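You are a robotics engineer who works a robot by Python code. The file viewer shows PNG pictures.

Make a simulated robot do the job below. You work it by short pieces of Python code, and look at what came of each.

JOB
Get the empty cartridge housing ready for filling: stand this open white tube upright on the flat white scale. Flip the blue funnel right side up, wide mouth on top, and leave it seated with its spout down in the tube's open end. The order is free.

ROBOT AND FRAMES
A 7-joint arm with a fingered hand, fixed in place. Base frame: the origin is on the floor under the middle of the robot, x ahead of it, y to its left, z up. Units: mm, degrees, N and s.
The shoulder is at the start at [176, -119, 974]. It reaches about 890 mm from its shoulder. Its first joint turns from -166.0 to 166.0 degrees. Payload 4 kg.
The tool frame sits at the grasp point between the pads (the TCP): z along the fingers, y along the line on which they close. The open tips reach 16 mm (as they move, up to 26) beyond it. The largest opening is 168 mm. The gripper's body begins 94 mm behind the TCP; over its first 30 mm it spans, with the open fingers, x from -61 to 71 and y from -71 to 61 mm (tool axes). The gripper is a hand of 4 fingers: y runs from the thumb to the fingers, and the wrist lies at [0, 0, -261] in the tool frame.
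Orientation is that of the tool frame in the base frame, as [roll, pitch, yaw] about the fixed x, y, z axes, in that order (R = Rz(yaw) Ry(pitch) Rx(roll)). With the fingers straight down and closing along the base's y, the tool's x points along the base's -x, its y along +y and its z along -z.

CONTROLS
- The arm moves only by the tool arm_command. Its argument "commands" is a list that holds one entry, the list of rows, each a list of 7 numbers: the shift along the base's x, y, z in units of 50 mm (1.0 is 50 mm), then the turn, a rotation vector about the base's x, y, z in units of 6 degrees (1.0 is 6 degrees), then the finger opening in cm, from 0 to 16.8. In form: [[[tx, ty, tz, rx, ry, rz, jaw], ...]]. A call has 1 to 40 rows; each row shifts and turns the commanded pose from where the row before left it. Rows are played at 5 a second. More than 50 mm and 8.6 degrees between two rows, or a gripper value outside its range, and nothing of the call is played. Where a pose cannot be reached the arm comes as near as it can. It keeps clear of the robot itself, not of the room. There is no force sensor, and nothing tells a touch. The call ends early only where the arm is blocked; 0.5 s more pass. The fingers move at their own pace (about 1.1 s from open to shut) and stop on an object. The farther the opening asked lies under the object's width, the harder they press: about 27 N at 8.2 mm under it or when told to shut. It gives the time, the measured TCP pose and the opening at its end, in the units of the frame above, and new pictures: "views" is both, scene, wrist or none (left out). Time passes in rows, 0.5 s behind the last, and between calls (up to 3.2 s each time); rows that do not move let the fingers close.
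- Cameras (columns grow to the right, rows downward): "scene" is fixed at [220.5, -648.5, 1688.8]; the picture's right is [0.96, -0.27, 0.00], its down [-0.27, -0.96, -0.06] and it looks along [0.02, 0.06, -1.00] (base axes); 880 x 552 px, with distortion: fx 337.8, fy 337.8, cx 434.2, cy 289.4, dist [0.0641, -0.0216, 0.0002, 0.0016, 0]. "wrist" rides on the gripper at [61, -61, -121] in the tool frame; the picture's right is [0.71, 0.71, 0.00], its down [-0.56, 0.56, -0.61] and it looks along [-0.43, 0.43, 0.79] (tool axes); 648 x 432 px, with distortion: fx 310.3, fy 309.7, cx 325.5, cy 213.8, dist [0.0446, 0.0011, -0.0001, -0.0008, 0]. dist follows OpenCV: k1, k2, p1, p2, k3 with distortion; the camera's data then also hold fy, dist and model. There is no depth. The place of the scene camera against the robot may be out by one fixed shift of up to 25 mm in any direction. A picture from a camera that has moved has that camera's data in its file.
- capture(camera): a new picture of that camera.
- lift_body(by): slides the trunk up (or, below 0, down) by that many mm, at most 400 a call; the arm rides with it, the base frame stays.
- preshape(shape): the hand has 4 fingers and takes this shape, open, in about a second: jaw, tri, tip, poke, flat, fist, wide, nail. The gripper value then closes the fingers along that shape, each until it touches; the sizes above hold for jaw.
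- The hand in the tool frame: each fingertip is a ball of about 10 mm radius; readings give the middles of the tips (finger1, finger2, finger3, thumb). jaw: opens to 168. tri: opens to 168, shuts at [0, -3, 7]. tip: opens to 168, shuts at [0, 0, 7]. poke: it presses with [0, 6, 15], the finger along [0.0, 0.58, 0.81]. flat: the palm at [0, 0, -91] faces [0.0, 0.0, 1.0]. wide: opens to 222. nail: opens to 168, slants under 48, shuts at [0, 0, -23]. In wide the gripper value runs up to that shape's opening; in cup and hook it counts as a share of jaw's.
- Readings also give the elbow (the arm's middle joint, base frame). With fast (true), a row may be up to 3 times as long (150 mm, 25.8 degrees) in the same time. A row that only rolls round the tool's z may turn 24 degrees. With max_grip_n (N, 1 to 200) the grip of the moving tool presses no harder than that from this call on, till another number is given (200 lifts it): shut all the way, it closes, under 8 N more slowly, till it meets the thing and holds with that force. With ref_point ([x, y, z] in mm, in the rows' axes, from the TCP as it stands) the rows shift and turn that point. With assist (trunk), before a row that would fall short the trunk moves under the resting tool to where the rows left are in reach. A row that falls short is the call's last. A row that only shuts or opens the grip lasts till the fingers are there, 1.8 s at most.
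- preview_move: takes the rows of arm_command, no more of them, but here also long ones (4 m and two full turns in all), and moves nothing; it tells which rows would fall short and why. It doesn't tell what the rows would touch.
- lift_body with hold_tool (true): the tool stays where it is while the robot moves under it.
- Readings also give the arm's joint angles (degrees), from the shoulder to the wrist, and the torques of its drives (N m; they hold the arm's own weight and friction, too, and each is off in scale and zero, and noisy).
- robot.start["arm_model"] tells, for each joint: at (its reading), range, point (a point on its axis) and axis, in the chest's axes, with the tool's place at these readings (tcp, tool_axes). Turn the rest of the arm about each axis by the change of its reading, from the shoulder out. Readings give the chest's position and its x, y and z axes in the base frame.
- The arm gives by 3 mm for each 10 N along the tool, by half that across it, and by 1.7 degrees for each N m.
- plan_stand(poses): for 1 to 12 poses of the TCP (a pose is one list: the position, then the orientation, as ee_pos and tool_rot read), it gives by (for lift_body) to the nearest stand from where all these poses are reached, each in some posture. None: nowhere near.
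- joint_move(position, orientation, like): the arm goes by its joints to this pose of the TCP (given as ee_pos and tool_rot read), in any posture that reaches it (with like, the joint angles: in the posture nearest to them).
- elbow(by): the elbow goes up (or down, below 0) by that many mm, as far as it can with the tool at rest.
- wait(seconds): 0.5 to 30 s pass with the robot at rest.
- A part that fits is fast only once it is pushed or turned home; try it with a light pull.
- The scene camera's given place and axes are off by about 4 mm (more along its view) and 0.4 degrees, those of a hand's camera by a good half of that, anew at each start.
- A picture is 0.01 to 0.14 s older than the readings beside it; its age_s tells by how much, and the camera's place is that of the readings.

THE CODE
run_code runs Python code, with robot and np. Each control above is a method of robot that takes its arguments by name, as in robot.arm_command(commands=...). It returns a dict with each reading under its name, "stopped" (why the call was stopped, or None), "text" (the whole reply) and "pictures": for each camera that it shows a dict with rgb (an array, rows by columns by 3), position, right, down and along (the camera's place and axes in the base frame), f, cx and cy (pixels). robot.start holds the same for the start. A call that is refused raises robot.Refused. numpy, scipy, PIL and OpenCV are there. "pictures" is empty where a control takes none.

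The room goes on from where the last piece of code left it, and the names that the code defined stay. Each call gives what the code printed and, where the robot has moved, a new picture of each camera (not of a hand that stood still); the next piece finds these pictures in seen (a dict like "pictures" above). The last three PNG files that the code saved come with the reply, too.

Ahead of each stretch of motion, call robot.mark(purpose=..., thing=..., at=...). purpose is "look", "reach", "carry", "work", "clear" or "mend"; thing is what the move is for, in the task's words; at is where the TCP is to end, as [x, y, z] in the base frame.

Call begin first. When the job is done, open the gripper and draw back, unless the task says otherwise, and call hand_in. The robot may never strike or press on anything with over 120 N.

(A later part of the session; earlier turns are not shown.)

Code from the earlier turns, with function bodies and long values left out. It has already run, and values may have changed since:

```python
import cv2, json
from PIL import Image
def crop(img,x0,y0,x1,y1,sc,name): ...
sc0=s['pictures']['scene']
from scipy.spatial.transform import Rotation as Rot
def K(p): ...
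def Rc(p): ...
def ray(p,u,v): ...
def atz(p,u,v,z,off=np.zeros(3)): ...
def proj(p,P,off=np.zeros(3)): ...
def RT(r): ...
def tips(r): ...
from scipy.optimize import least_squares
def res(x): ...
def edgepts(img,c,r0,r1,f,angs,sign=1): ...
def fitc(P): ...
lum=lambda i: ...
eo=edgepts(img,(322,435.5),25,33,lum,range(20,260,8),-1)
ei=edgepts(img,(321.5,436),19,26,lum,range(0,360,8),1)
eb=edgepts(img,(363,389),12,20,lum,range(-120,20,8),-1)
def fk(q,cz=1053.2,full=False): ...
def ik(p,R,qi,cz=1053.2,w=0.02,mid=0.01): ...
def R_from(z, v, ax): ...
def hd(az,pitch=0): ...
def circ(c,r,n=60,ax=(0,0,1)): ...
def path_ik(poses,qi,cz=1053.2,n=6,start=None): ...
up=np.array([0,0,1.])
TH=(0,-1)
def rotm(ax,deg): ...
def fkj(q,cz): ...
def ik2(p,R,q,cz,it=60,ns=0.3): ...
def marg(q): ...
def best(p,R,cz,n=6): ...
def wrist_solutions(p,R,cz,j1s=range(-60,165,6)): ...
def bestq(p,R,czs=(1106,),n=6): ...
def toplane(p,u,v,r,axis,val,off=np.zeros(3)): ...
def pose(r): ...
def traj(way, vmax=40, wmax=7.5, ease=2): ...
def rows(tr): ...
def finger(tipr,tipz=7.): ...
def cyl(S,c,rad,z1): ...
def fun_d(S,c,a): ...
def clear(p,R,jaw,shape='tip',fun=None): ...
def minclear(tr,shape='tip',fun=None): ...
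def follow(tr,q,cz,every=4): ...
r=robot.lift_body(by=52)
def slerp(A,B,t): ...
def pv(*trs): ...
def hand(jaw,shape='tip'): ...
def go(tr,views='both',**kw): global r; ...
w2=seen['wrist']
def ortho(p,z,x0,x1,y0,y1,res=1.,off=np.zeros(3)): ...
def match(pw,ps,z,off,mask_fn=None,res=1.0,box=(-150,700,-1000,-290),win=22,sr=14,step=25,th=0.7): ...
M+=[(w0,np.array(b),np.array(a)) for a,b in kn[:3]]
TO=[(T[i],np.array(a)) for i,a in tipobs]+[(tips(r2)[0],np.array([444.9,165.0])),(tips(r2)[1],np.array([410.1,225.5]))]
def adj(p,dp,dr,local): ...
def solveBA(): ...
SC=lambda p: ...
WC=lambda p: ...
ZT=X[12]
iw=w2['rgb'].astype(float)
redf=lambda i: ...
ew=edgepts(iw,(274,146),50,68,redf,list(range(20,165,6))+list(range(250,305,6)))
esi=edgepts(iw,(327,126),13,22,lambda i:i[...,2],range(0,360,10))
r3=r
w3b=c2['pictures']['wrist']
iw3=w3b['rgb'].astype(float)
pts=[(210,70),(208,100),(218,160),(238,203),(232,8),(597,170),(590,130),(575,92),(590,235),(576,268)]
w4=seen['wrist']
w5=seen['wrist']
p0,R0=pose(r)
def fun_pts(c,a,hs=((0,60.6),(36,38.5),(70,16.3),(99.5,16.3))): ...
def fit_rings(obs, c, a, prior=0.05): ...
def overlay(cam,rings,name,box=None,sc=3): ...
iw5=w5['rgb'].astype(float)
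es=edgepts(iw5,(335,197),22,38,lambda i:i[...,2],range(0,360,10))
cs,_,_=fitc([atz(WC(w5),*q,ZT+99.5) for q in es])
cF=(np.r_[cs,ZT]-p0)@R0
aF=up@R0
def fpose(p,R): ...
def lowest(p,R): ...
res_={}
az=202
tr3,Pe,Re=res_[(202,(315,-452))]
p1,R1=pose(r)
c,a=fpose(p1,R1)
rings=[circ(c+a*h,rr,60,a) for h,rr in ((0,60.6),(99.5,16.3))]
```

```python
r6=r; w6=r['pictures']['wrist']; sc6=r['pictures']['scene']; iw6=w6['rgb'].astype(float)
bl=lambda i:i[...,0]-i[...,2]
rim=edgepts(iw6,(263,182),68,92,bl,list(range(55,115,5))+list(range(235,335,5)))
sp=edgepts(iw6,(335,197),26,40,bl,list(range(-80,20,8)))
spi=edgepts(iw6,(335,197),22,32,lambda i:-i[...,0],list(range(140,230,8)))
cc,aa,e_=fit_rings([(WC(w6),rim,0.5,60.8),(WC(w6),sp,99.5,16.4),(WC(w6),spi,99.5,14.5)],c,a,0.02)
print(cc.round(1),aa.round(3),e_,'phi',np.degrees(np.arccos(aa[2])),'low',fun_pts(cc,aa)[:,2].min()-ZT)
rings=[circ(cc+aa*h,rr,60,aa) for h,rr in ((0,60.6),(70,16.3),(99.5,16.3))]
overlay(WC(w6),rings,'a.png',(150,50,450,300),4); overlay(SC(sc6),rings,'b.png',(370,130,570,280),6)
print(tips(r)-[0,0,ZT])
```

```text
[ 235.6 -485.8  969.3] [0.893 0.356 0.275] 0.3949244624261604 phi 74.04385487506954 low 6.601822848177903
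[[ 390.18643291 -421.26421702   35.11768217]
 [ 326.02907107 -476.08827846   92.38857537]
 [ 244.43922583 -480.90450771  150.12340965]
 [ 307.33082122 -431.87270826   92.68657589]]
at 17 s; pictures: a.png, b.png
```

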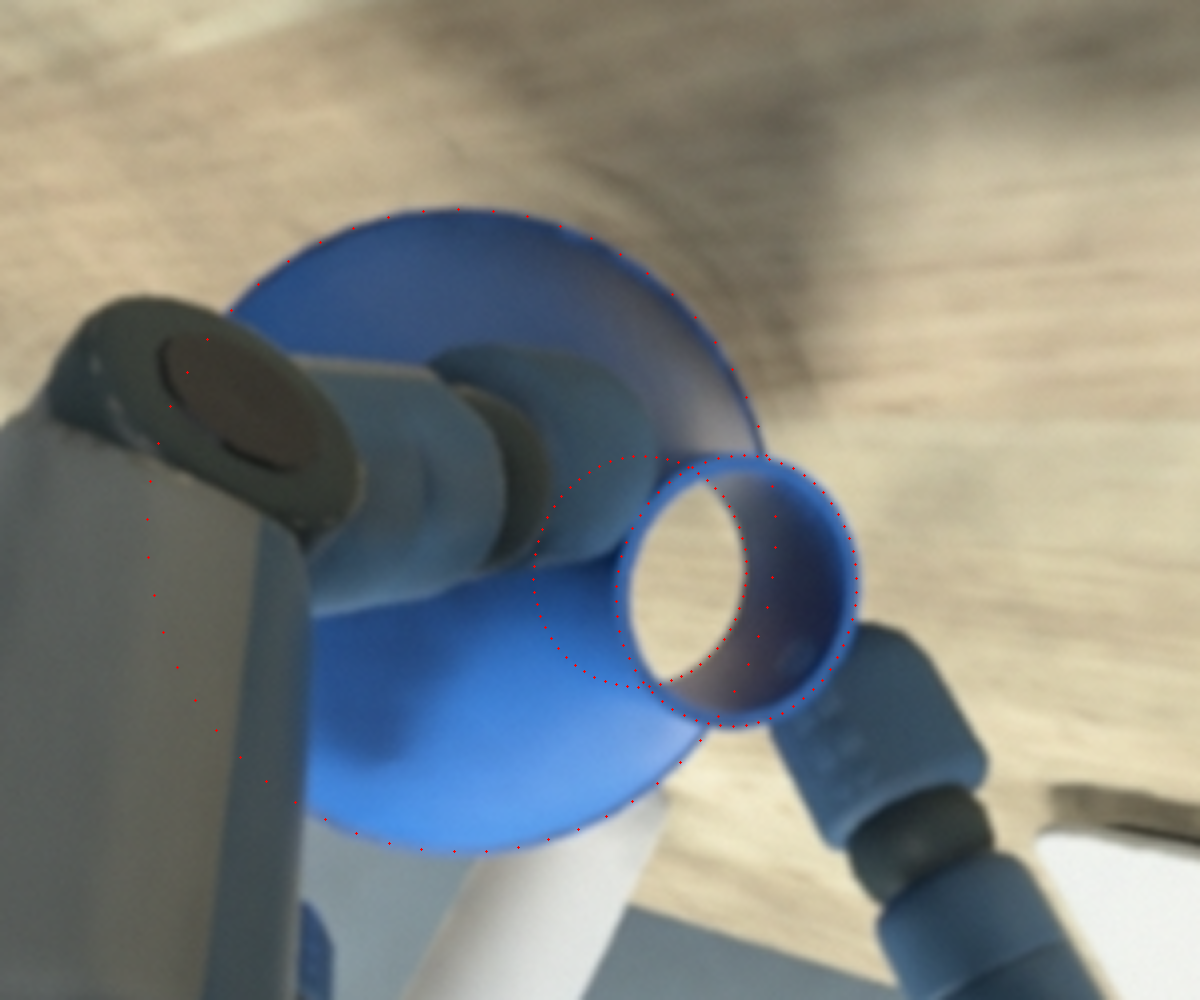

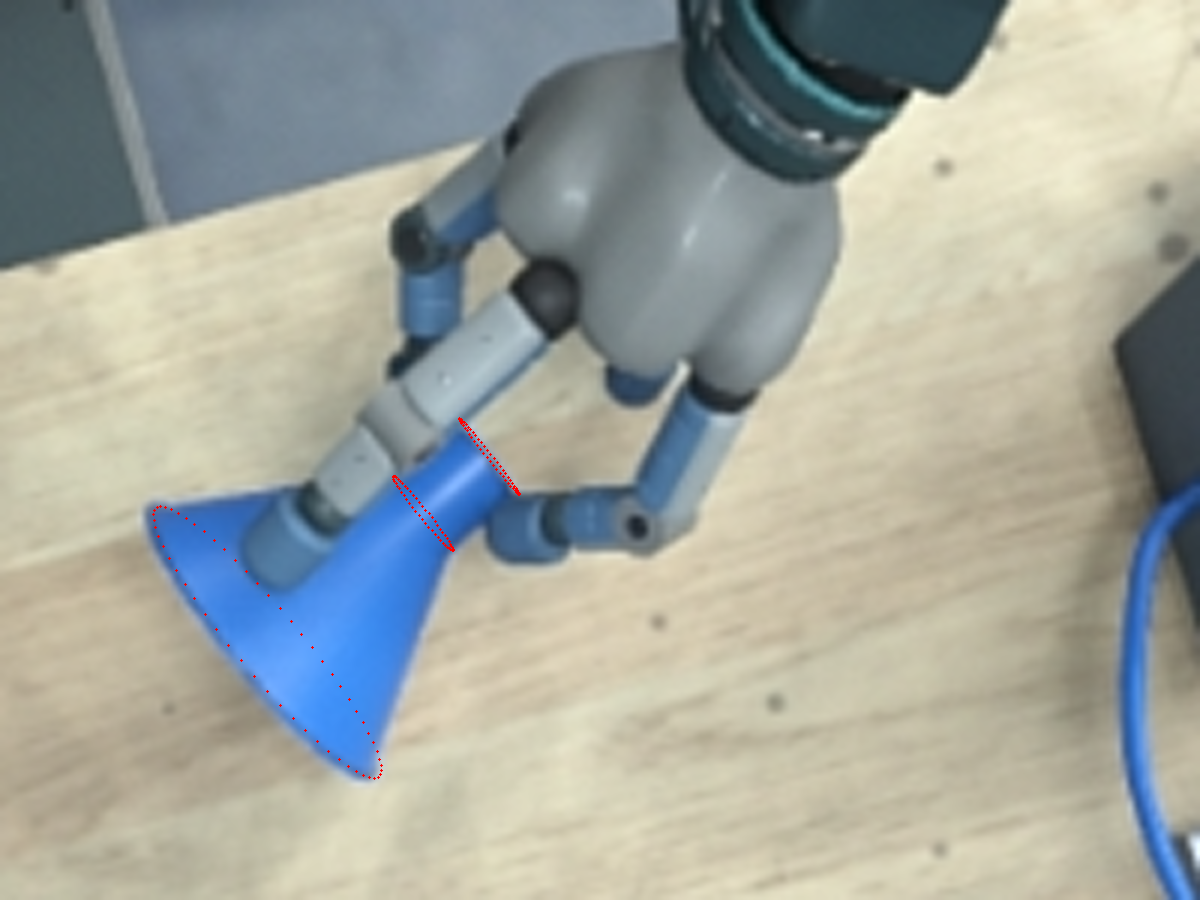

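```python
p0,R0=pose(r); m=hd(az)
Pl=p0+[0,0,-18]-m*6
tr=traj([(p0,R0,0),(Pl,R0,0)],vmax=7,ease=1)
print(len(tr),pv(tr))
robot.mark(purpose="work",thing="blue funnel",at=Pl.round().tolist())
rw=rows(tr)+[[0.]*6+[0.]]+[[0.]*6+[4.6]]+[[0.]*6+[4.6]]*2
go(rw,max_grip_n=12);
```

```text
5 every row is in reach

time: 19.7
ee_pos: [323.3, -450.0, 982.6]
tool_rot: [-179.9, 36.2, 21.9]
gripper_width: 47.1
shape: tip
fingertips: [[122.9, 0.2, -11.6], [0.3, 33.2, 6.0], [-124.1, -0.6, -12.8], [-0.1, -32.0, 7.3]]
joint angles: [36.7, 0.3, 34.2, 90.8, 67.0, 56.8, -26.4]
joint torques: [-0.69, -0.04, -14.87, -5.89, 1.05, -0.38, 0.02]
elbow: [334.2, -205.8, 1302.0]
joints allow a turn about the tool's z of: [230.0, -140.0]
trunk travel left (down, up): [-589.0, 1.0]
chest position: [0.4, -0.0, 1104.0]
chest axes: [[1.0, 0.0, 0.0], [0.0, 1.0, 0.0001], [0.0, -0.0001, 1.0]]
at 20 s; pictures: scene, wrist
```

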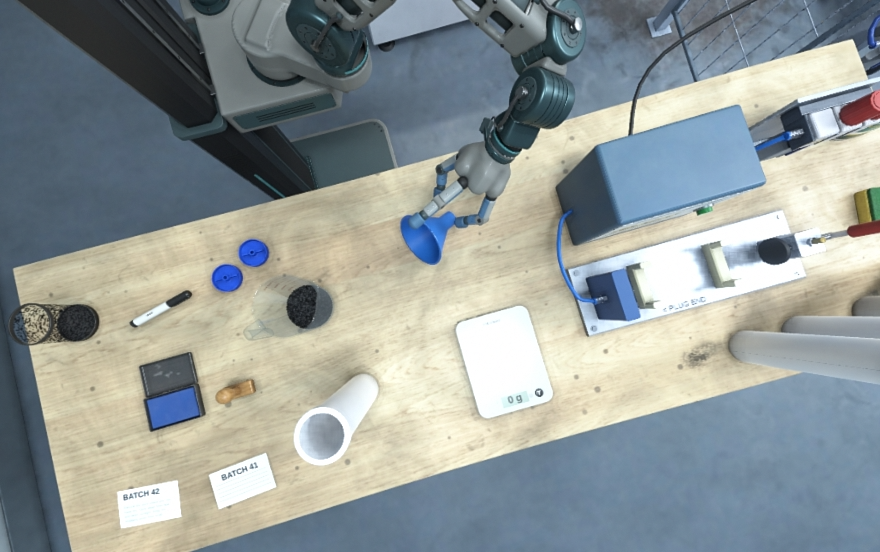

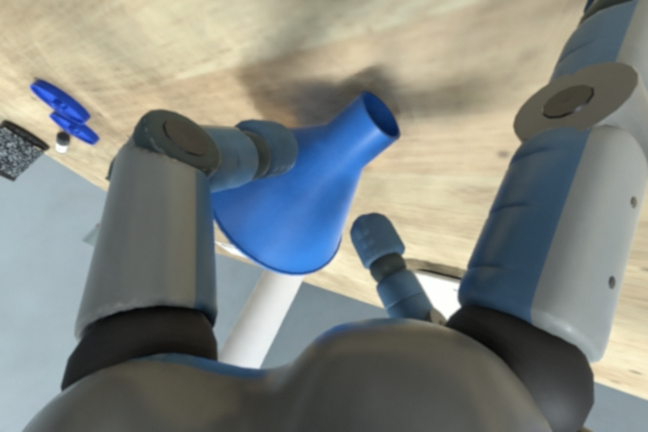

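```python
r7=r; w7=r['pictures']['wrist']; sc7=r['pictures']['scene']
w7b=robot.capture(camera='wrist')['pictures']['wrist']; sc7b=robot.capture(camera='scene')['pictures']['scene']
print(np.abs(w7b['rgb'].astype(int)-w7['rgb'])[90:280,220:400].mean(),np.abs(w7b['rgb'].astype(int)-w7['rgb'])[0:90,220:400].mean())
def lying(x,y,azm,z=None):
    el=np.arctan2(60.6-16.3,99.5); a=-hd(azm,-np.degrees(el)); return np.array([x,y,(ZT if z is None else z)+60.6*np.cos(el)]),a
def snap(cam,P,f,sign=1,rng_=4):
    # move projected ring points along their normals onto the strongest edge
    from scipy.ndimage import map_coordinates, gaussian_filter1d
    q=proj(cam,P); Fm=f(cam['rgb'].astype(float)); out=[]
    tg=np.gradient(q,axis=0); n=np.c_[tg[:,1],-tg[:,0]]; n/=np.linalg.norm(n,axis=1)[:,None]
    for u,d in zip(q,n):
        ss=np.arange(-rng_,rng_,.1); v=map_coordinates(Fm,[u[1]+ss*d[1],u[0]+ss*d[0]],order=1)
        g=np.abs(np.gradient(gaussian_filter1d(v,5))); out.append(u+ss[g.argmax()]*d)
    return np.array(out)
c,a=lying(250,-480,202)
rings=[circ(c+a*h,rr,60,a) for h,rr in ((0,60.6),(70,16.3),(99.5,16.3))]
overlay(WC(w7b),rings,'a.png',(180,60,430,320),4); overlay(SC(sc7b),rings,'b.png',(390,190,490,280),10)
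```

```text
1.1146783625730994 1.250925925925926
at 20 s; pictures: a.png, b.png
```

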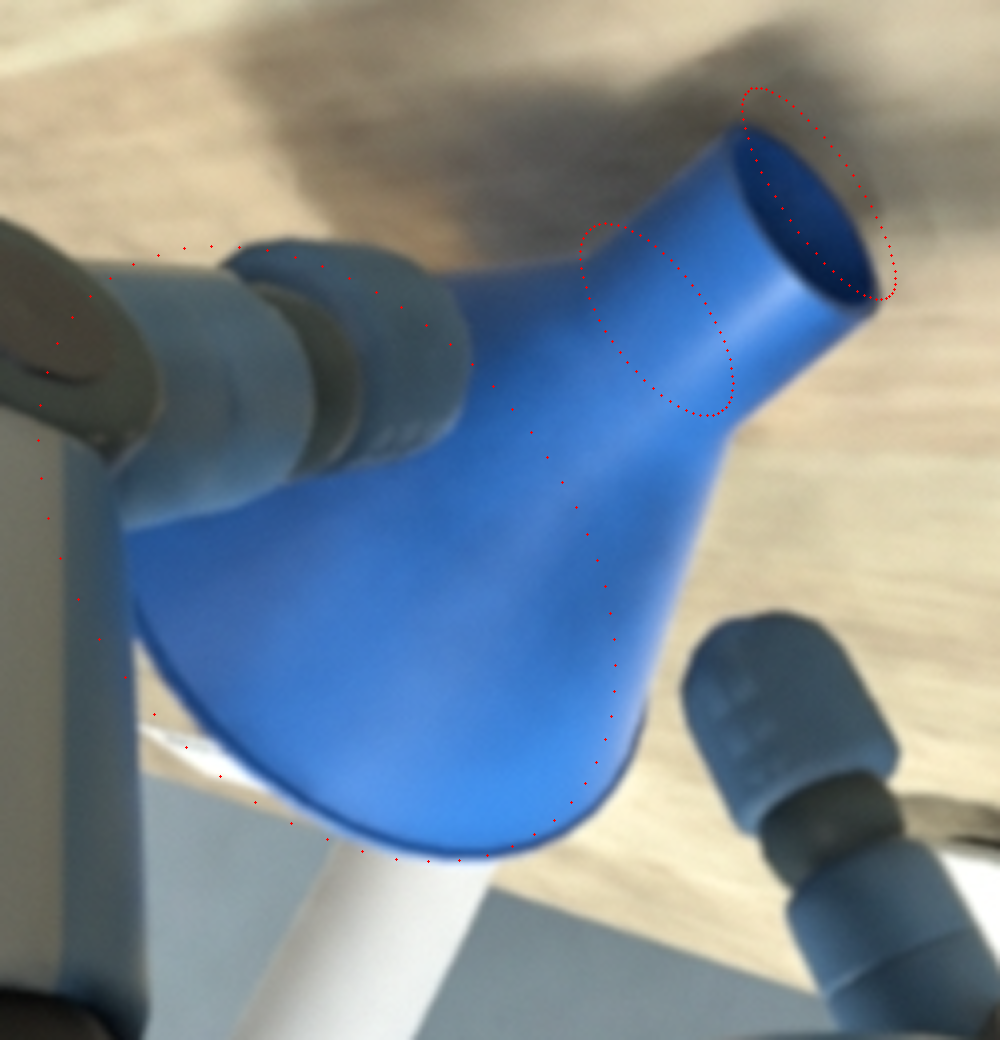

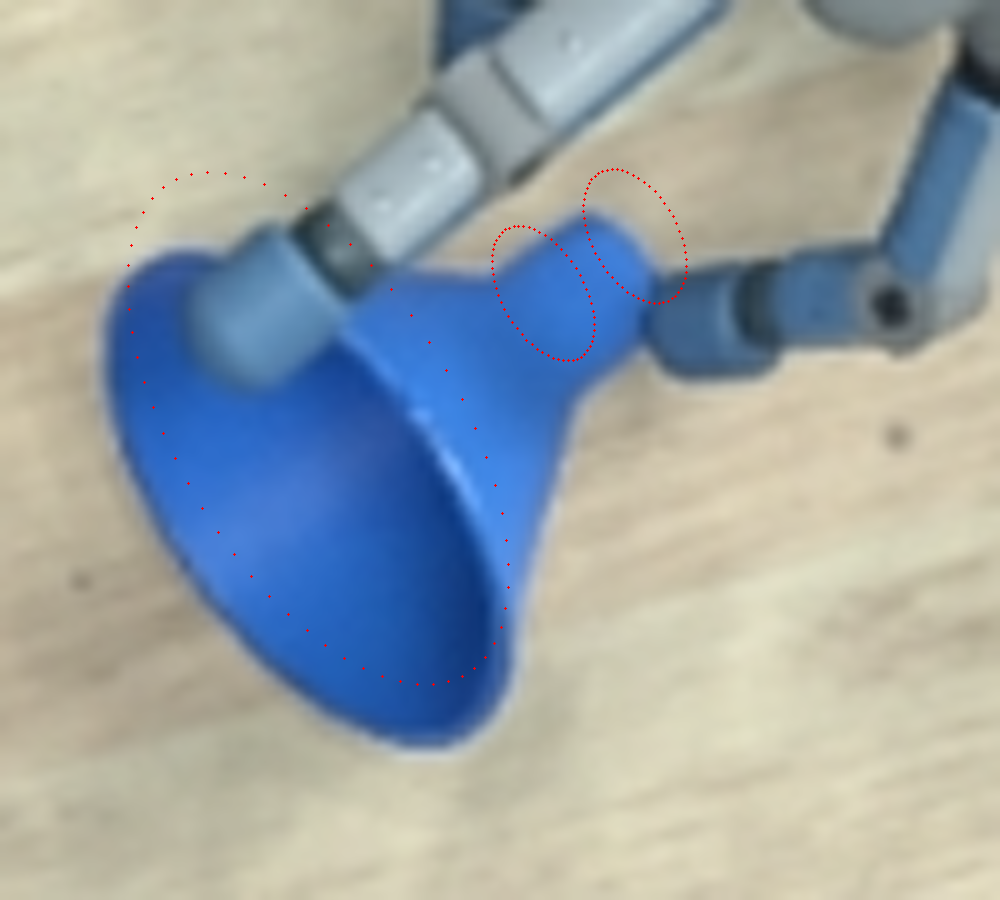

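```python
def sc_ortho_match(pc):
    mm=match(WC(pc),SC(sc0),ZT,np.zeros(3),sr=8,th=0.72); return [(pc,a,b) for a,b in mm]
for pc in (w3b,w4,w6,w7b):
    mm=sc_ortho_match(pc); print(len(mm)); M+=mm
TO+=[(tips(r3)[0],np.array([370+895/8-.5,120+455/8-.5])),(tips(r3)[1],np.array([370+590/8-.5,120+822/8-.5])),(tips(r7)[2],np.array([390+245/10-.5,190+333/10-.5]))]
X=solveBA(); ZT=X[12]
cw=lambda L,x0,y0,k:np.array(L,float)/k-.5+[x0,y0]
rimw=cw([(135,635),(175,700),(240,768),(320,822),(400,852),(465,860),(540,847),(600,810),(635,760)],180,60,4)
spw=cw([(730,150),(742,124),(790,147),(840,203),(872,262),(880,302),(850,310),(790,268),(745,205)],180,60,4)
rims=cw([(105,350),(120,285),(175,250),(125,460),(190,575),(280,680),(370,740),(430,752),(490,722),(515,650),(460,470),(415,400)],390,190,10)
def fit_lying(obs,x0):
    def res(x):
        cc,aa=lying(*x); o=[]
        for cam,px,h,rad in obs:
            C=proj(cam,circ(cc+aa*h,rad,1500,aa)); o+=list(np.sqrt(((np.array(px)[:,None]-C)**2).sum(2).min(1)+0.01))
        return np.r_[o,(x[3]-ZT)/5]
    o=least_squares(res,x0,loss='soft_l1',x_scale=[1,1,1,1]); print(o.x.round(1),np.sqrt(np.mean(o.fun**2)).round(2)); return o.x
L=fit_lying([(WC(w7b),rimw,0.5,60.8),(WC(w7b),spw,99.5,16.3)],[250,-492,206,ZT])
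L=fit_lying([(SC(sc7b),rims,0.5,60.8)],L)
L=fit_lying([(WC(w7b),rimw,0.5,60.8),(WC(w7b),spw,99.5,16.3),(SC(sc7b),rims,0.5,60.8)],L)
c,a=lying(*L)
rings=[circ(c+a*h,rr,60,a) for h,rr in ((0,60.6),(69,16.3),(99.5,16.3))]
overlay(SC(sc7b),rings,'b.png',(390,190,490,280),10)
S_=SC(sc0)
print('base',fitc([atz(S_,*q,ZT) for q in eb]))
for h in (260,270,280,290): print('tube',h,fitc([atz(S_,*q,ZT+h) for q in eo]),fitc([atz(S_,*q,ZT+h) for q in ei]))
tb=fitc([atz(S_,*q,ZT) for q in eb])[0]
overlay(WC(w7b),rings+[circ([*tb,ZT+h],35,40) for h in (0,70,140,210,280)],'a.png',(180,60,430,400),4)
```

```text
26
24
7
0
[  9.88  -1.16  -5.51  -0.11  -0.17  -0.09   0.5   -2.77  -2.65   0.08  -0.09  -0.08 899.97] [2.74 2.81 2.6  0.2  0.21 0.09 0.61 0.88 0.9  0.14 0.09 0.1  0.53] rms 0.58 [ 0.2 -0.9 -1.8 -1.4 -1.6 -0.7  0.5  0.9 -1.5 -1.6  1.2  0.7 -0.4 -0.8 -1.5  0.1  0.8 -0.1 -0.4 -0.4 -0.6 -0.3  0.3 -1.5 -1.5  0.4 -0.5 -0.4]
[ 245.  -491.9  205.4  901. ] 0.56
[ 242.8 -496.8  206.3  903.6] 0.49
[ 244.6 -493.   205.7  900.5] 0.99
base (array([  27.2, -777.7]), np.float64(35.1), np.float64(0.22))
tube 260 (array([  20.1, -783. ]), np.float64(41.6), np.float64(0.21)) (array([  19.6, -783.1]), np.float64(32.9), np.float64(0.22))
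tube 270 (array([  24.1, -780.5]), np.float64(40.8), np.float64(0.21)) (array([  23.6, -780.6]), np.float64(32.3), np.float64(0.21))
tube 280 (array([  28.1, -777.9]), np.float64(40.0), np.float64(0.21)) (array([  27.7, -778. ]), np.float64(31.7), np.float64(0.21))
tube 290 (array([  32.1, -775.4]), np.float64(39.2), np.float64(0.2)) (array([  31.7, -775.5]), np.float64(31.1), np.float64(0.21))
at 20 s; pictures: b.png, a.png
```

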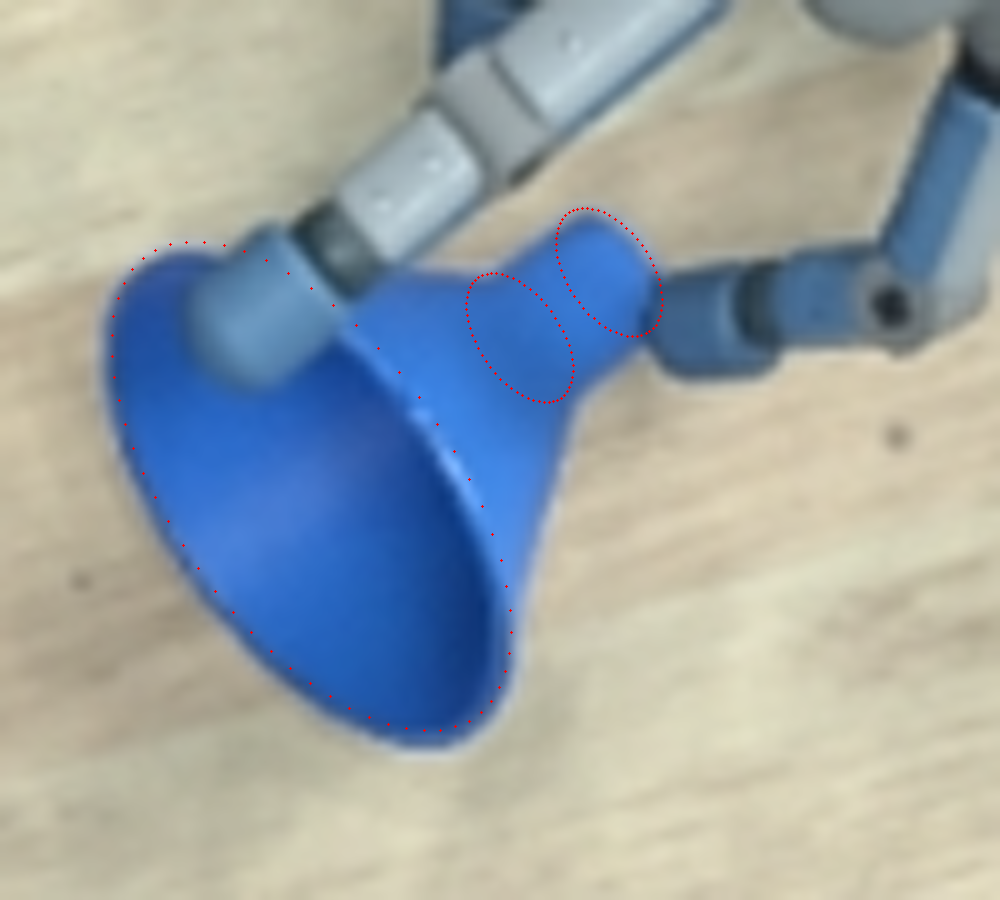

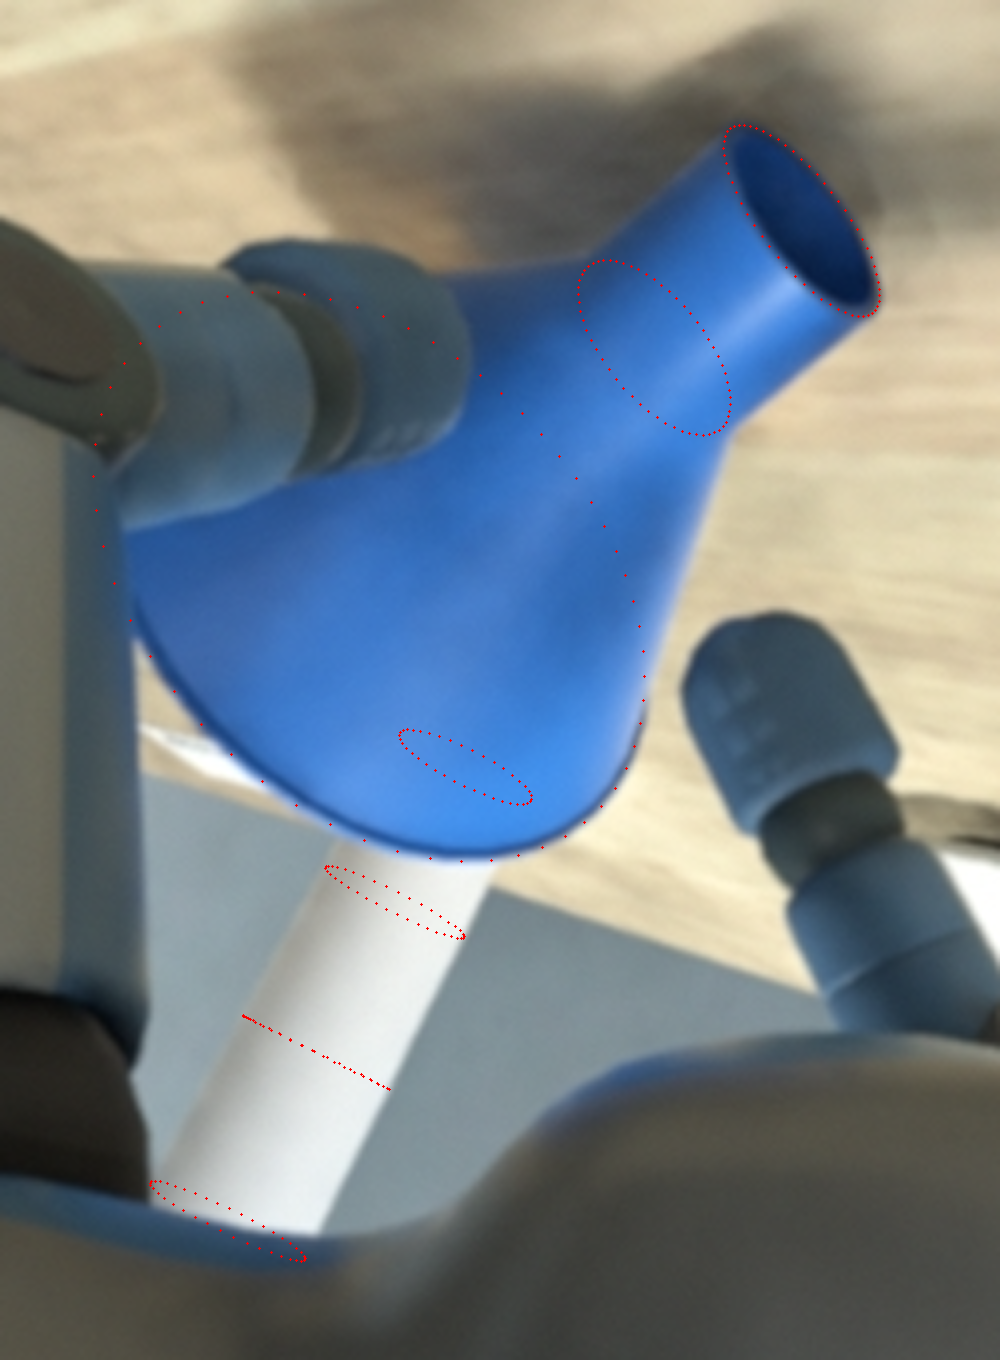

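```python
print('mouth',fitc([atz(WC(w2),*q,ZT+1) for q in ew]))
es2=edgepts(iw,(327,126),15,28,redf,range(-110,90,8))
for h in (98,100,102,104): print(h,fitc([atz(WC(w2),*q,ZT+h) for q in esi]))
print('mouth',fitc([atz(WC(w3b),u/2-.25,v/2-.25,ZT+1) for u,v in pts]))
es3=edgepts(iw3,(264,0),28,46,lambda i:i[...,2],range(5,175,8))
for h in (98,100,102,104): print(h,fitc([atz(WC(w3b),*q,ZT+h) for q in es3]))
TUBE=np.array([27.5,-777.8]); HT=278.5
FP=dict(R=61,Hc=70,H=101,rs=16.5); HA=np.arctan2(FP['R']-FP['rs'],FP['Hc'])
def fframe(azm,el):
    # funnel frame: mouth direction at azimuth azm, elevation el; columns: a (to the spout), rad (to the pinched side), lateral
    a=-hd(azm,-el); rad=-hd(azm,90-el); return np.c_[a,rad,np.cross(a,rad)]
def grip_in_f(psi,depth=22):
    g=np.array([np.cos(HA),-np.sin(HA),0]); n=np.array([np.sin(HA),np.cos(HA),0]); lat=np.array([0,0,1.])
    P=np.array([0,FP['R']-1,0])+g*depth; z=g*np.cos(np.radians(psi))+lat*np.sin(np.radians(psi))
    Rt=R_from(z,n,TH); return P-z*7,Rt
def tool_from_f(c,Ff,G): return c+Ff@G[0],Ff@G[1]
c,a=lying(*L); EL=np.degrees(np.arcsin(-a[2])); F2=fframe(L[2],EL); print(c,a,F2.round(2))
SEAT=ZT+HT+(FP['R']-31.7)/np.tan(HA); print('seat',SEAT)
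for psi in (20,30,40):
    G=grip_in_f(psi); p,R=tool_from_f(c,F2,G); z=R[:,2]
    print(psi,p.round(),'head',np.degrees(np.arctan2(z[1],z[0])).round(),'pitch',np.degrees(np.arcsin(-z[2])).round(),bestq(p,R,n=7)[:2],{k:round(v) for k,v in clear(p,R,44,fun=(c,a)).items()})
    for yaw in (190,205,220,235,250):
        ph,Rh=tool_from_f(np.r_[TUBE,ZT+HT+101+15],fframe(yaw,90),G); b=bestq(ph,Rh,n=7)
        print('    ',yaw,round(b[0]),None if b[1] is None else b[1].round())
```

```text
mouth (array([ 302. , -440.9]), np.float64(61.1), np.float64(0.71))
98 (array([ 303.2, -441.6]), np.float64(14.7), np.float64(0.06))
100 (array([ 302.1, -440.9]), np.float64(14.6), np.float64(0.06))
102 (array([ 301.1, -440.2]), np.float64(14.4), np.float64(0.06))
104 (array([ 300. , -439.4]), np.float64(14.3), np.float64(0.06))
mouth (array([ 354.4, -370.9]), np.float64(61.8), np.float64(0.12))
98 (array([ 356.7, -370.8]), np.float64(15.2), np.float64(0.03))
100 (array([ 355.3, -370.9]), np.float64(14.9), np.float64(0.03))
102 (array([ 353.9, -370.9]), np.float64(14.7), np.float64(0.03))
104 (array([ 352.5, -370.9]), np.float64(14.5), np.float64(0.03))
[ 244.6255971  -492.95227077  955.87269324] [ 0.82286319  0.39681615 -0.4067347 ] [[ 0.82  0.37  0.43]
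 [ 0.4   0.18 -0.9 ]
 [-0.41  0.91  0.  ]]
seat 1224.557073575757
20 [ 273. -476.  998.] head -8.0 pitch 52.0 (np.float64(36.933036512907066), array([126.        , -53.43502383,  18.71498717, 110.06696349, -38.99710448,  26.45488533, 113.38216419])) {'table': 61, 'tube': 235, 'jug': 123, 'box': 271, 'funnel': 20}
     190 -99 None
     205 -99 None
     220 -99 None
     235 -99 None
     250 -99 None
30 [ 273. -475.  997.] head -21.0 pitch 46.0 (np.float64(28.02987028993124), array([132.        , -63.32347032,  14.88245111, 118.97012971, -31.77037725,  11.57408434, 111.18042321])) {'table': 43, 'tube': 267, 'jug': 126, 'box': 271, 'funnel': 20}
     190 -99 None
     205 -99 None
     220 36 [84.  5. 28. 38.  8. 71. 33.]
     235 -99 None
     250 -99 None
40 [ 273. -474.  997.] head -31.0 pitch 40.0 (np.float64(26.600698050160602), array([ 24.        ,  97.31050497,  21.77996911, 119.18760756, -57.39930195,  23.98610698,  77.65575769])) {'table': 27, 'tube': 262, 'jug': 133, 'box': 271, 'funnel': 20}
     190 -99 None
     205 51 [84. -1. 21. 53. 19. 55. 39.]
     220 57 [ 96.  -3.  17.  59. -14.  54.  50.]
     235 -99 None
     250 -99 None
at 20 s; pictures: none, as the robot has not moved
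```

```python
p0,R0=pose(r)
def carry(G,c0,az0,el0,c1,az1,jaw=0):
    way=[]
    for t,dz,u in [(0,0,0),(0.0,30,0.03),(0.15,130,0.3),(0.45,260,0.7),(0.8,None,0.97),(1,None,1)]:
        cc=c0+(c1-c0)*t; cc[2]=c0[2]+dz if dz is not None else c1[2]
        way.append((*tool_from_f(cc,fframe(az0+(az1-az0)*u,el0+(90-el0)*u),G),jaw))
    return traj(way,vmax=36,wmax=6)
for psi in (32,38):
    G=grip_in_f(psi); Pg,Rg=tool_from_f(c,F2,G); gdir=F2@np.array([np.cos(HA),-np.sin(HA),0])
    pre=Pg-(gdir+Rg[:,2])/np.linalg.norm(gdir+Rg[:,2])*65
    trA=traj([(p0,R0,47),(p0+[0,0,55],slerp(R0,Rg,.08),47),((p0+pre)/2+[0,0,75],slerp(R0,Rg,.5),47),(pre,Rg,47)],wmax=8)
    trB=traj([(pre,Rg,47),(Pg,Rg,40)],vmax=25)
    print(psi,len(trA),minclear(trA,fun=(c,a)),minclear(trB,fun=(c,a)),pv(trA,trB))
    for yaw in (206,216):
        trC=carry(G,c,L[2],EL,np.r_[TUBE,ZT+HT+101+18],yaw)
        print('  ',yaw,len(trC),minclear(trC),pv(trA,trB,trC))
```

```text
32 19 {'table': (8, 0), 'tube': (237, 18), 'jug': (123, 18), 'box': (114, 0), 'funnel': (25, 0)} {'table': (40, 5), 'tube': (237, 0), 'jug': (122, 2), 'box': (273, 5), 'funnel': (18, 5)} would fall short: row 3, 4 (row 3: joint 5 at its end (1 is at the shoulder); short by 8.0 mm and 2.0 degrees; another posture of the arm reaches the last pose; with assist the robot looks for a place from which the rows are in reach)

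   206 18 {'table': (40, 0), 'tube': (86, 17), 'jug': (127, 0), 'box': (286, 2)} would fall short: row 2, 3, 19, 20 (row 2: joint 5 at its end (1 is at the shoulder); short by 19.0 mm and 8.0 degrees; no clear posture reaches the last pose from here; it does with the tool turned by [-11.0, -5.0, 8.0] degrees about the base axes; with assist the robot looks for a place from which the rows are in reach)

   216 18 {'table': (40, 0), 'tube': (86, 17), 'jug': (127, 0), 'box': (287, 2)} would fall short: row 2, 3 (row 2: joint 5 at its end (1 is at the shoulder); short by 19.0 mm and 8.0 degrees; another posture of the arm reaches the last pose; with assist the robot looks for a place from which the rows are in reach)

38 20 {'table': (8, 0), 'tube': (236, 19), 'jug': (125, 19), 'box': (114, 0), 'funnel': (25, 0)} {'table': (30, 5), 'tube': (236, 0), 'jug': (125, 0), 'box': (273, 5), 'funnel': (18, 5)} would fall short: row 4 (row 4: joint 5 at its end (1 is at the shoulder); short by 13.0 mm and 7.0 degrees; another posture of the arm reaches the last pose; with assist the robot looks for a place from which the rows are in reach)

   206 18 {'table': (30, 0), 'tube': (75, 17), 'jug': (131, 0), 'box': (287, 2)} would fall short: row 2 (row 2: joint 5 at its end (1 is at the shoulder); short by 7.0 mm and 3.0 degrees; another posture of the arm reaches the last pose; with assist the robot looks for a place from which the rows are in reach)

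   216 18 {'table': (30, 0), 'tube': (75, 17), 'jug': (131, 0), 'box': (287, 2)} would fall short: row 2 (row 2: joint 5 at its end (1 is at the shoulder); short by 7.0 mm and 3.0 degrees; another posture of the arm reaches the last pose; with assist the robot looks for a place from which the rows are in reach)
at 20 s; pictures: scene, wrist
```

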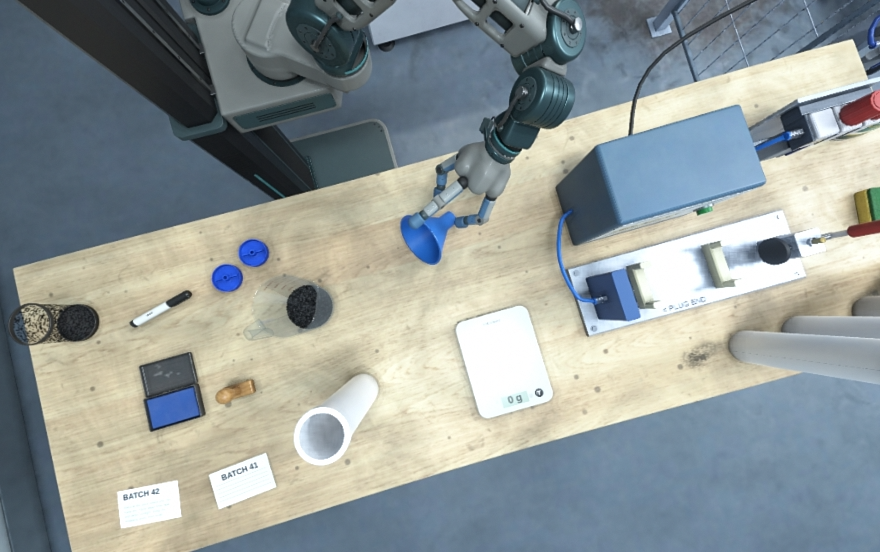

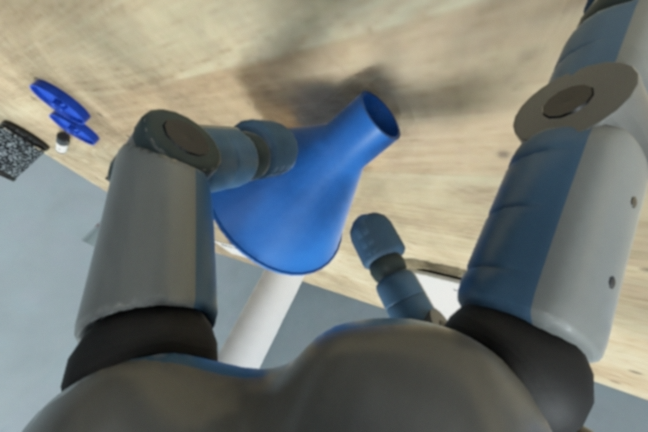

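```python
psi=37; G=grip_in_f(psi); Pg,Rg=tool_from_f(c,F2,G)
pre=Pg-(gdir+Rg[:,2])/np.linalg.norm(gdir+Rg[:,2])*65
for u1,dz in ((.17,45),(.22,50),(.28,55)):
    trA=traj([(p0,R0,47),(p0+[-2,0,dz],slerp(R0,Rg,u1),47),((p0+pre)/2+[0,0,60],slerp(R0,Rg,.58),47),(pre,Rg,47)],wmax=7.5)
    t_=pv(trA); mc=minclear(trA,fun=(c,a)); print(len(trA),mc,[round(clear(*t,fun=(c,a))['funnel']) for t in trA],t_)
    if 'every row' in t_ and mc['funnel'][0]>15: 
        robot.mark(purpose="reach",thing="blue funnel",at=Pg.round().tolist()); go(trA); break
```

```text
20 {'table': (8, 0), 'tube': (236, 19), 'jug': (124, 19), 'box': (114, 0), 'funnel': (25, 0)} [25, 27, 31, 36, 39, 40, 39, 39, 40, 42, 43, 43, 43, 42, 42, 41, 41, 40, 40, 41] every row is in reach

time: 23.9
ee_pos: [234.5, -469.4, 1049.5]
tool_rot: [-140.3, -30.3, -87.1]
gripper_width: 47.7
shape: tip
fingertips: [[124.3, 0.4, -12.5], [0.3, 33.2, 6.0], [-124.1, -0.6, -12.8], [0.3, -33.0, 6.9]]
joint angles: [55.4, 70.3, 2.0, 131.7, -62.2, 33.1, 82.6]
joint torques: [-0.62, -0.43, -7.67, -6.29, -1.34, -0.66, 0.04]
elbow: [129.5, -172.6, 1366.9]
joints allow a turn about the tool's z of: [90.0, -250.0]
trunk travel left (down, up): [-589.0, 1.0]
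chest position: [0.2, -0.0, 1104.0]
chest axes: [[1.0, 0.0, 0.0002], [0.0, 1.0, 0.0001], [-0.0002, -0.0001, 1.0]]
err [1.2 1.4 1.1] [-0.2 -0.  -0.2]
at 24 s; pictures: scene, wrist
```

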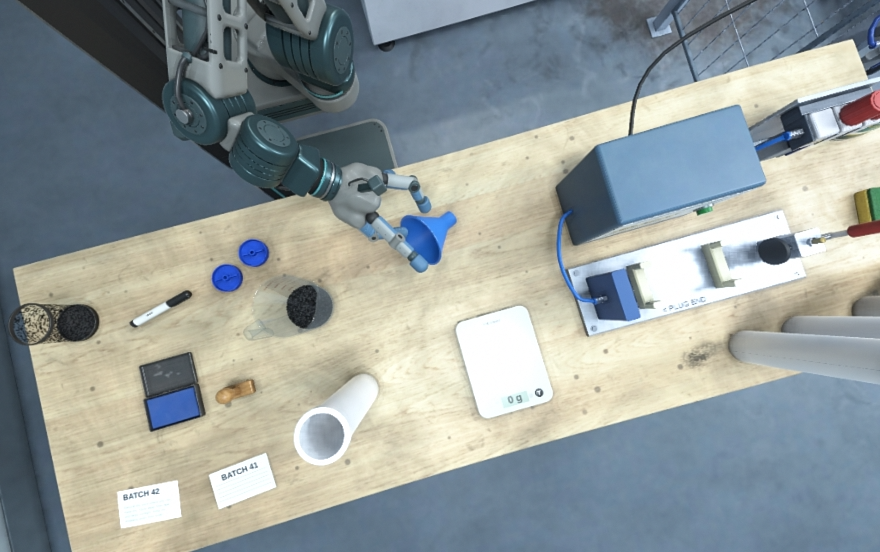

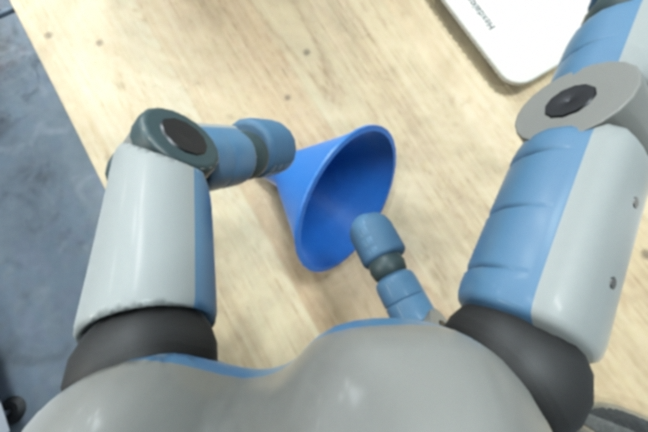

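```python
r8=r; w8=r['pictures']['wrist']; sc8=r['pictures']['scene']
mm=sc_ortho_match(w8); print(len(mm)); M+=mm; X=solveBA(); ZT=X[12]
rings=[circ(c+a*h,rr,60,a) for h,rr in ((0,61),(70,16.5),(101,16.5))]
overlay(WC(w8),rings,'a.png',(240,100,420,290),6); overlay(SC(sc8),rings,'b.png',(390,190,490,280),10)
crop(w8['rgb'],420,0,620,110,6,'c.png')
```

```text
42
[  9.82  -2.32  -1.78  -0.06  -0.12  -0.08   0.27  -2.73  -3.78   0.21  -0.14  -0.01 899.35] [2.59 2.61 1.81 0.19 0.2  0.09 0.55 0.86 0.67 0.14 0.08 0.09 0.46] rms 0.54 [ 0.2 -0.6 -2.1 -1.3 -2.1 -0.3  0.5  0.9 -1.3 -2.1  1.   0.6 -0.3 -1.2 -1.2 -0.3  0.8 -0.2 -0.1 -0.2 -0.4 -0.3  0.1 -1.5 -2.1  1.1 -0.8 -0.1]
at 24 s; pictures: a.png, b.png, c.png
```

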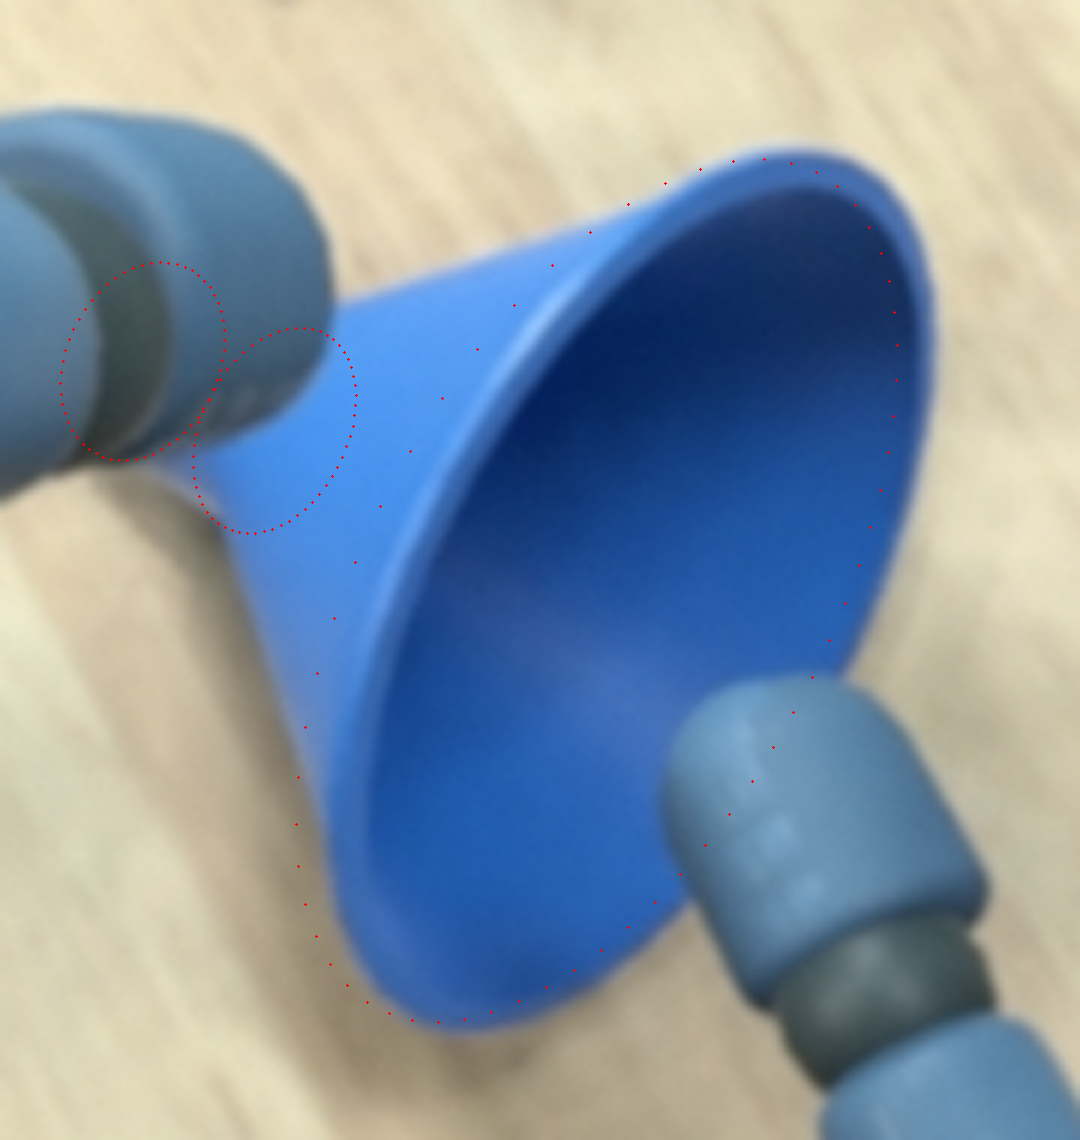

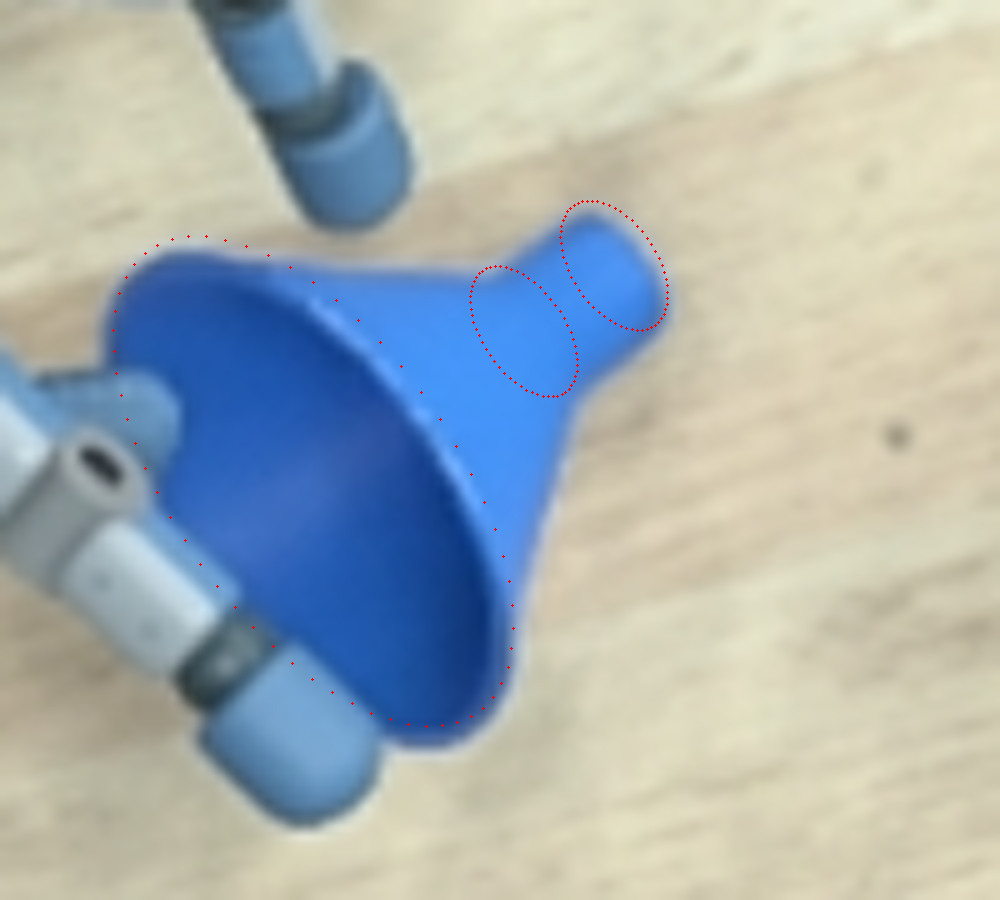

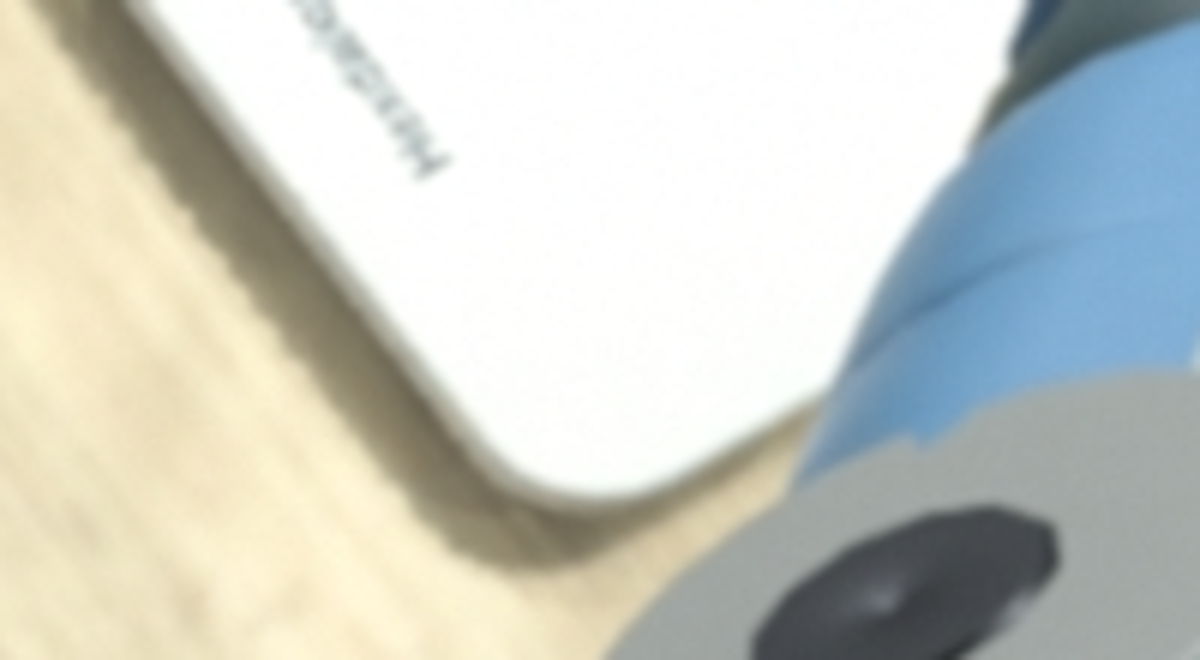

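```python
rimw8=cw([(800,145),(860,160),(910,215),(936,300),(935,400),(915,510),(885,595),(850,665),(685,915),(620,970),(550,1015),(470,1036),(400,1015),(350,960),(720,165)],240,100,6)
riminn=cw([(820,186),(740,205),(660,255),(580,340),(500,445),(430,580),(385,700),(370,800),(870,215),(905,280)],240,100,6)
rims8=cw([(104,350),(120,285),(175,250),(380,742),(430,752),(490,722),(513,660)],390,190,10)
obs=[(WC(w8),rimw8,0.7,61),(WC(w8),riminn,0,57.3),(SC(sc8),np.vstack([rims,rims8]),0.7,61)]
L1=fit_lying(obs[:2],L); L2=fit_lying(obs,L); L3=fit_lying([(WC(w7b),rimw,0.7,61),(WC(w7b),spw,101,16.5)],L)
cc,aa,e_=fit_rings(obs,*lying(*L2),0.02); print(cc.round(1),aa.round(3),e_,lying(*L2))
L=L2; c,a=lying(*L)
rings=[circ(c+a*h,rr,60,a) for h,rr in ((0.7,61),(70,16.5),(101,16.5))]
overlay(WC(w8),rings,'a.png',(240,100,420,290),6); overlay(SC(sc8),rings,'b.png',(390,190,490,280),10)
```

```text
[ 240.1 -496.9  206.2  905.1] 0.9
[ 240.4 -497.2  206.1  904.2] 0.84
[ 243.9 -493.2  205.8  901.5] 0.63
[ 240.4 -497.1  960. ] [ 0.823  0.4   -0.403] 0.7848942416322221 (array([ 240.41687696, -497.18550846,  959.61040805]), array([ 0.82037764,  0.40192961, -0.4067347 ]))
at 24 s; pictures: a.png, b.png
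```

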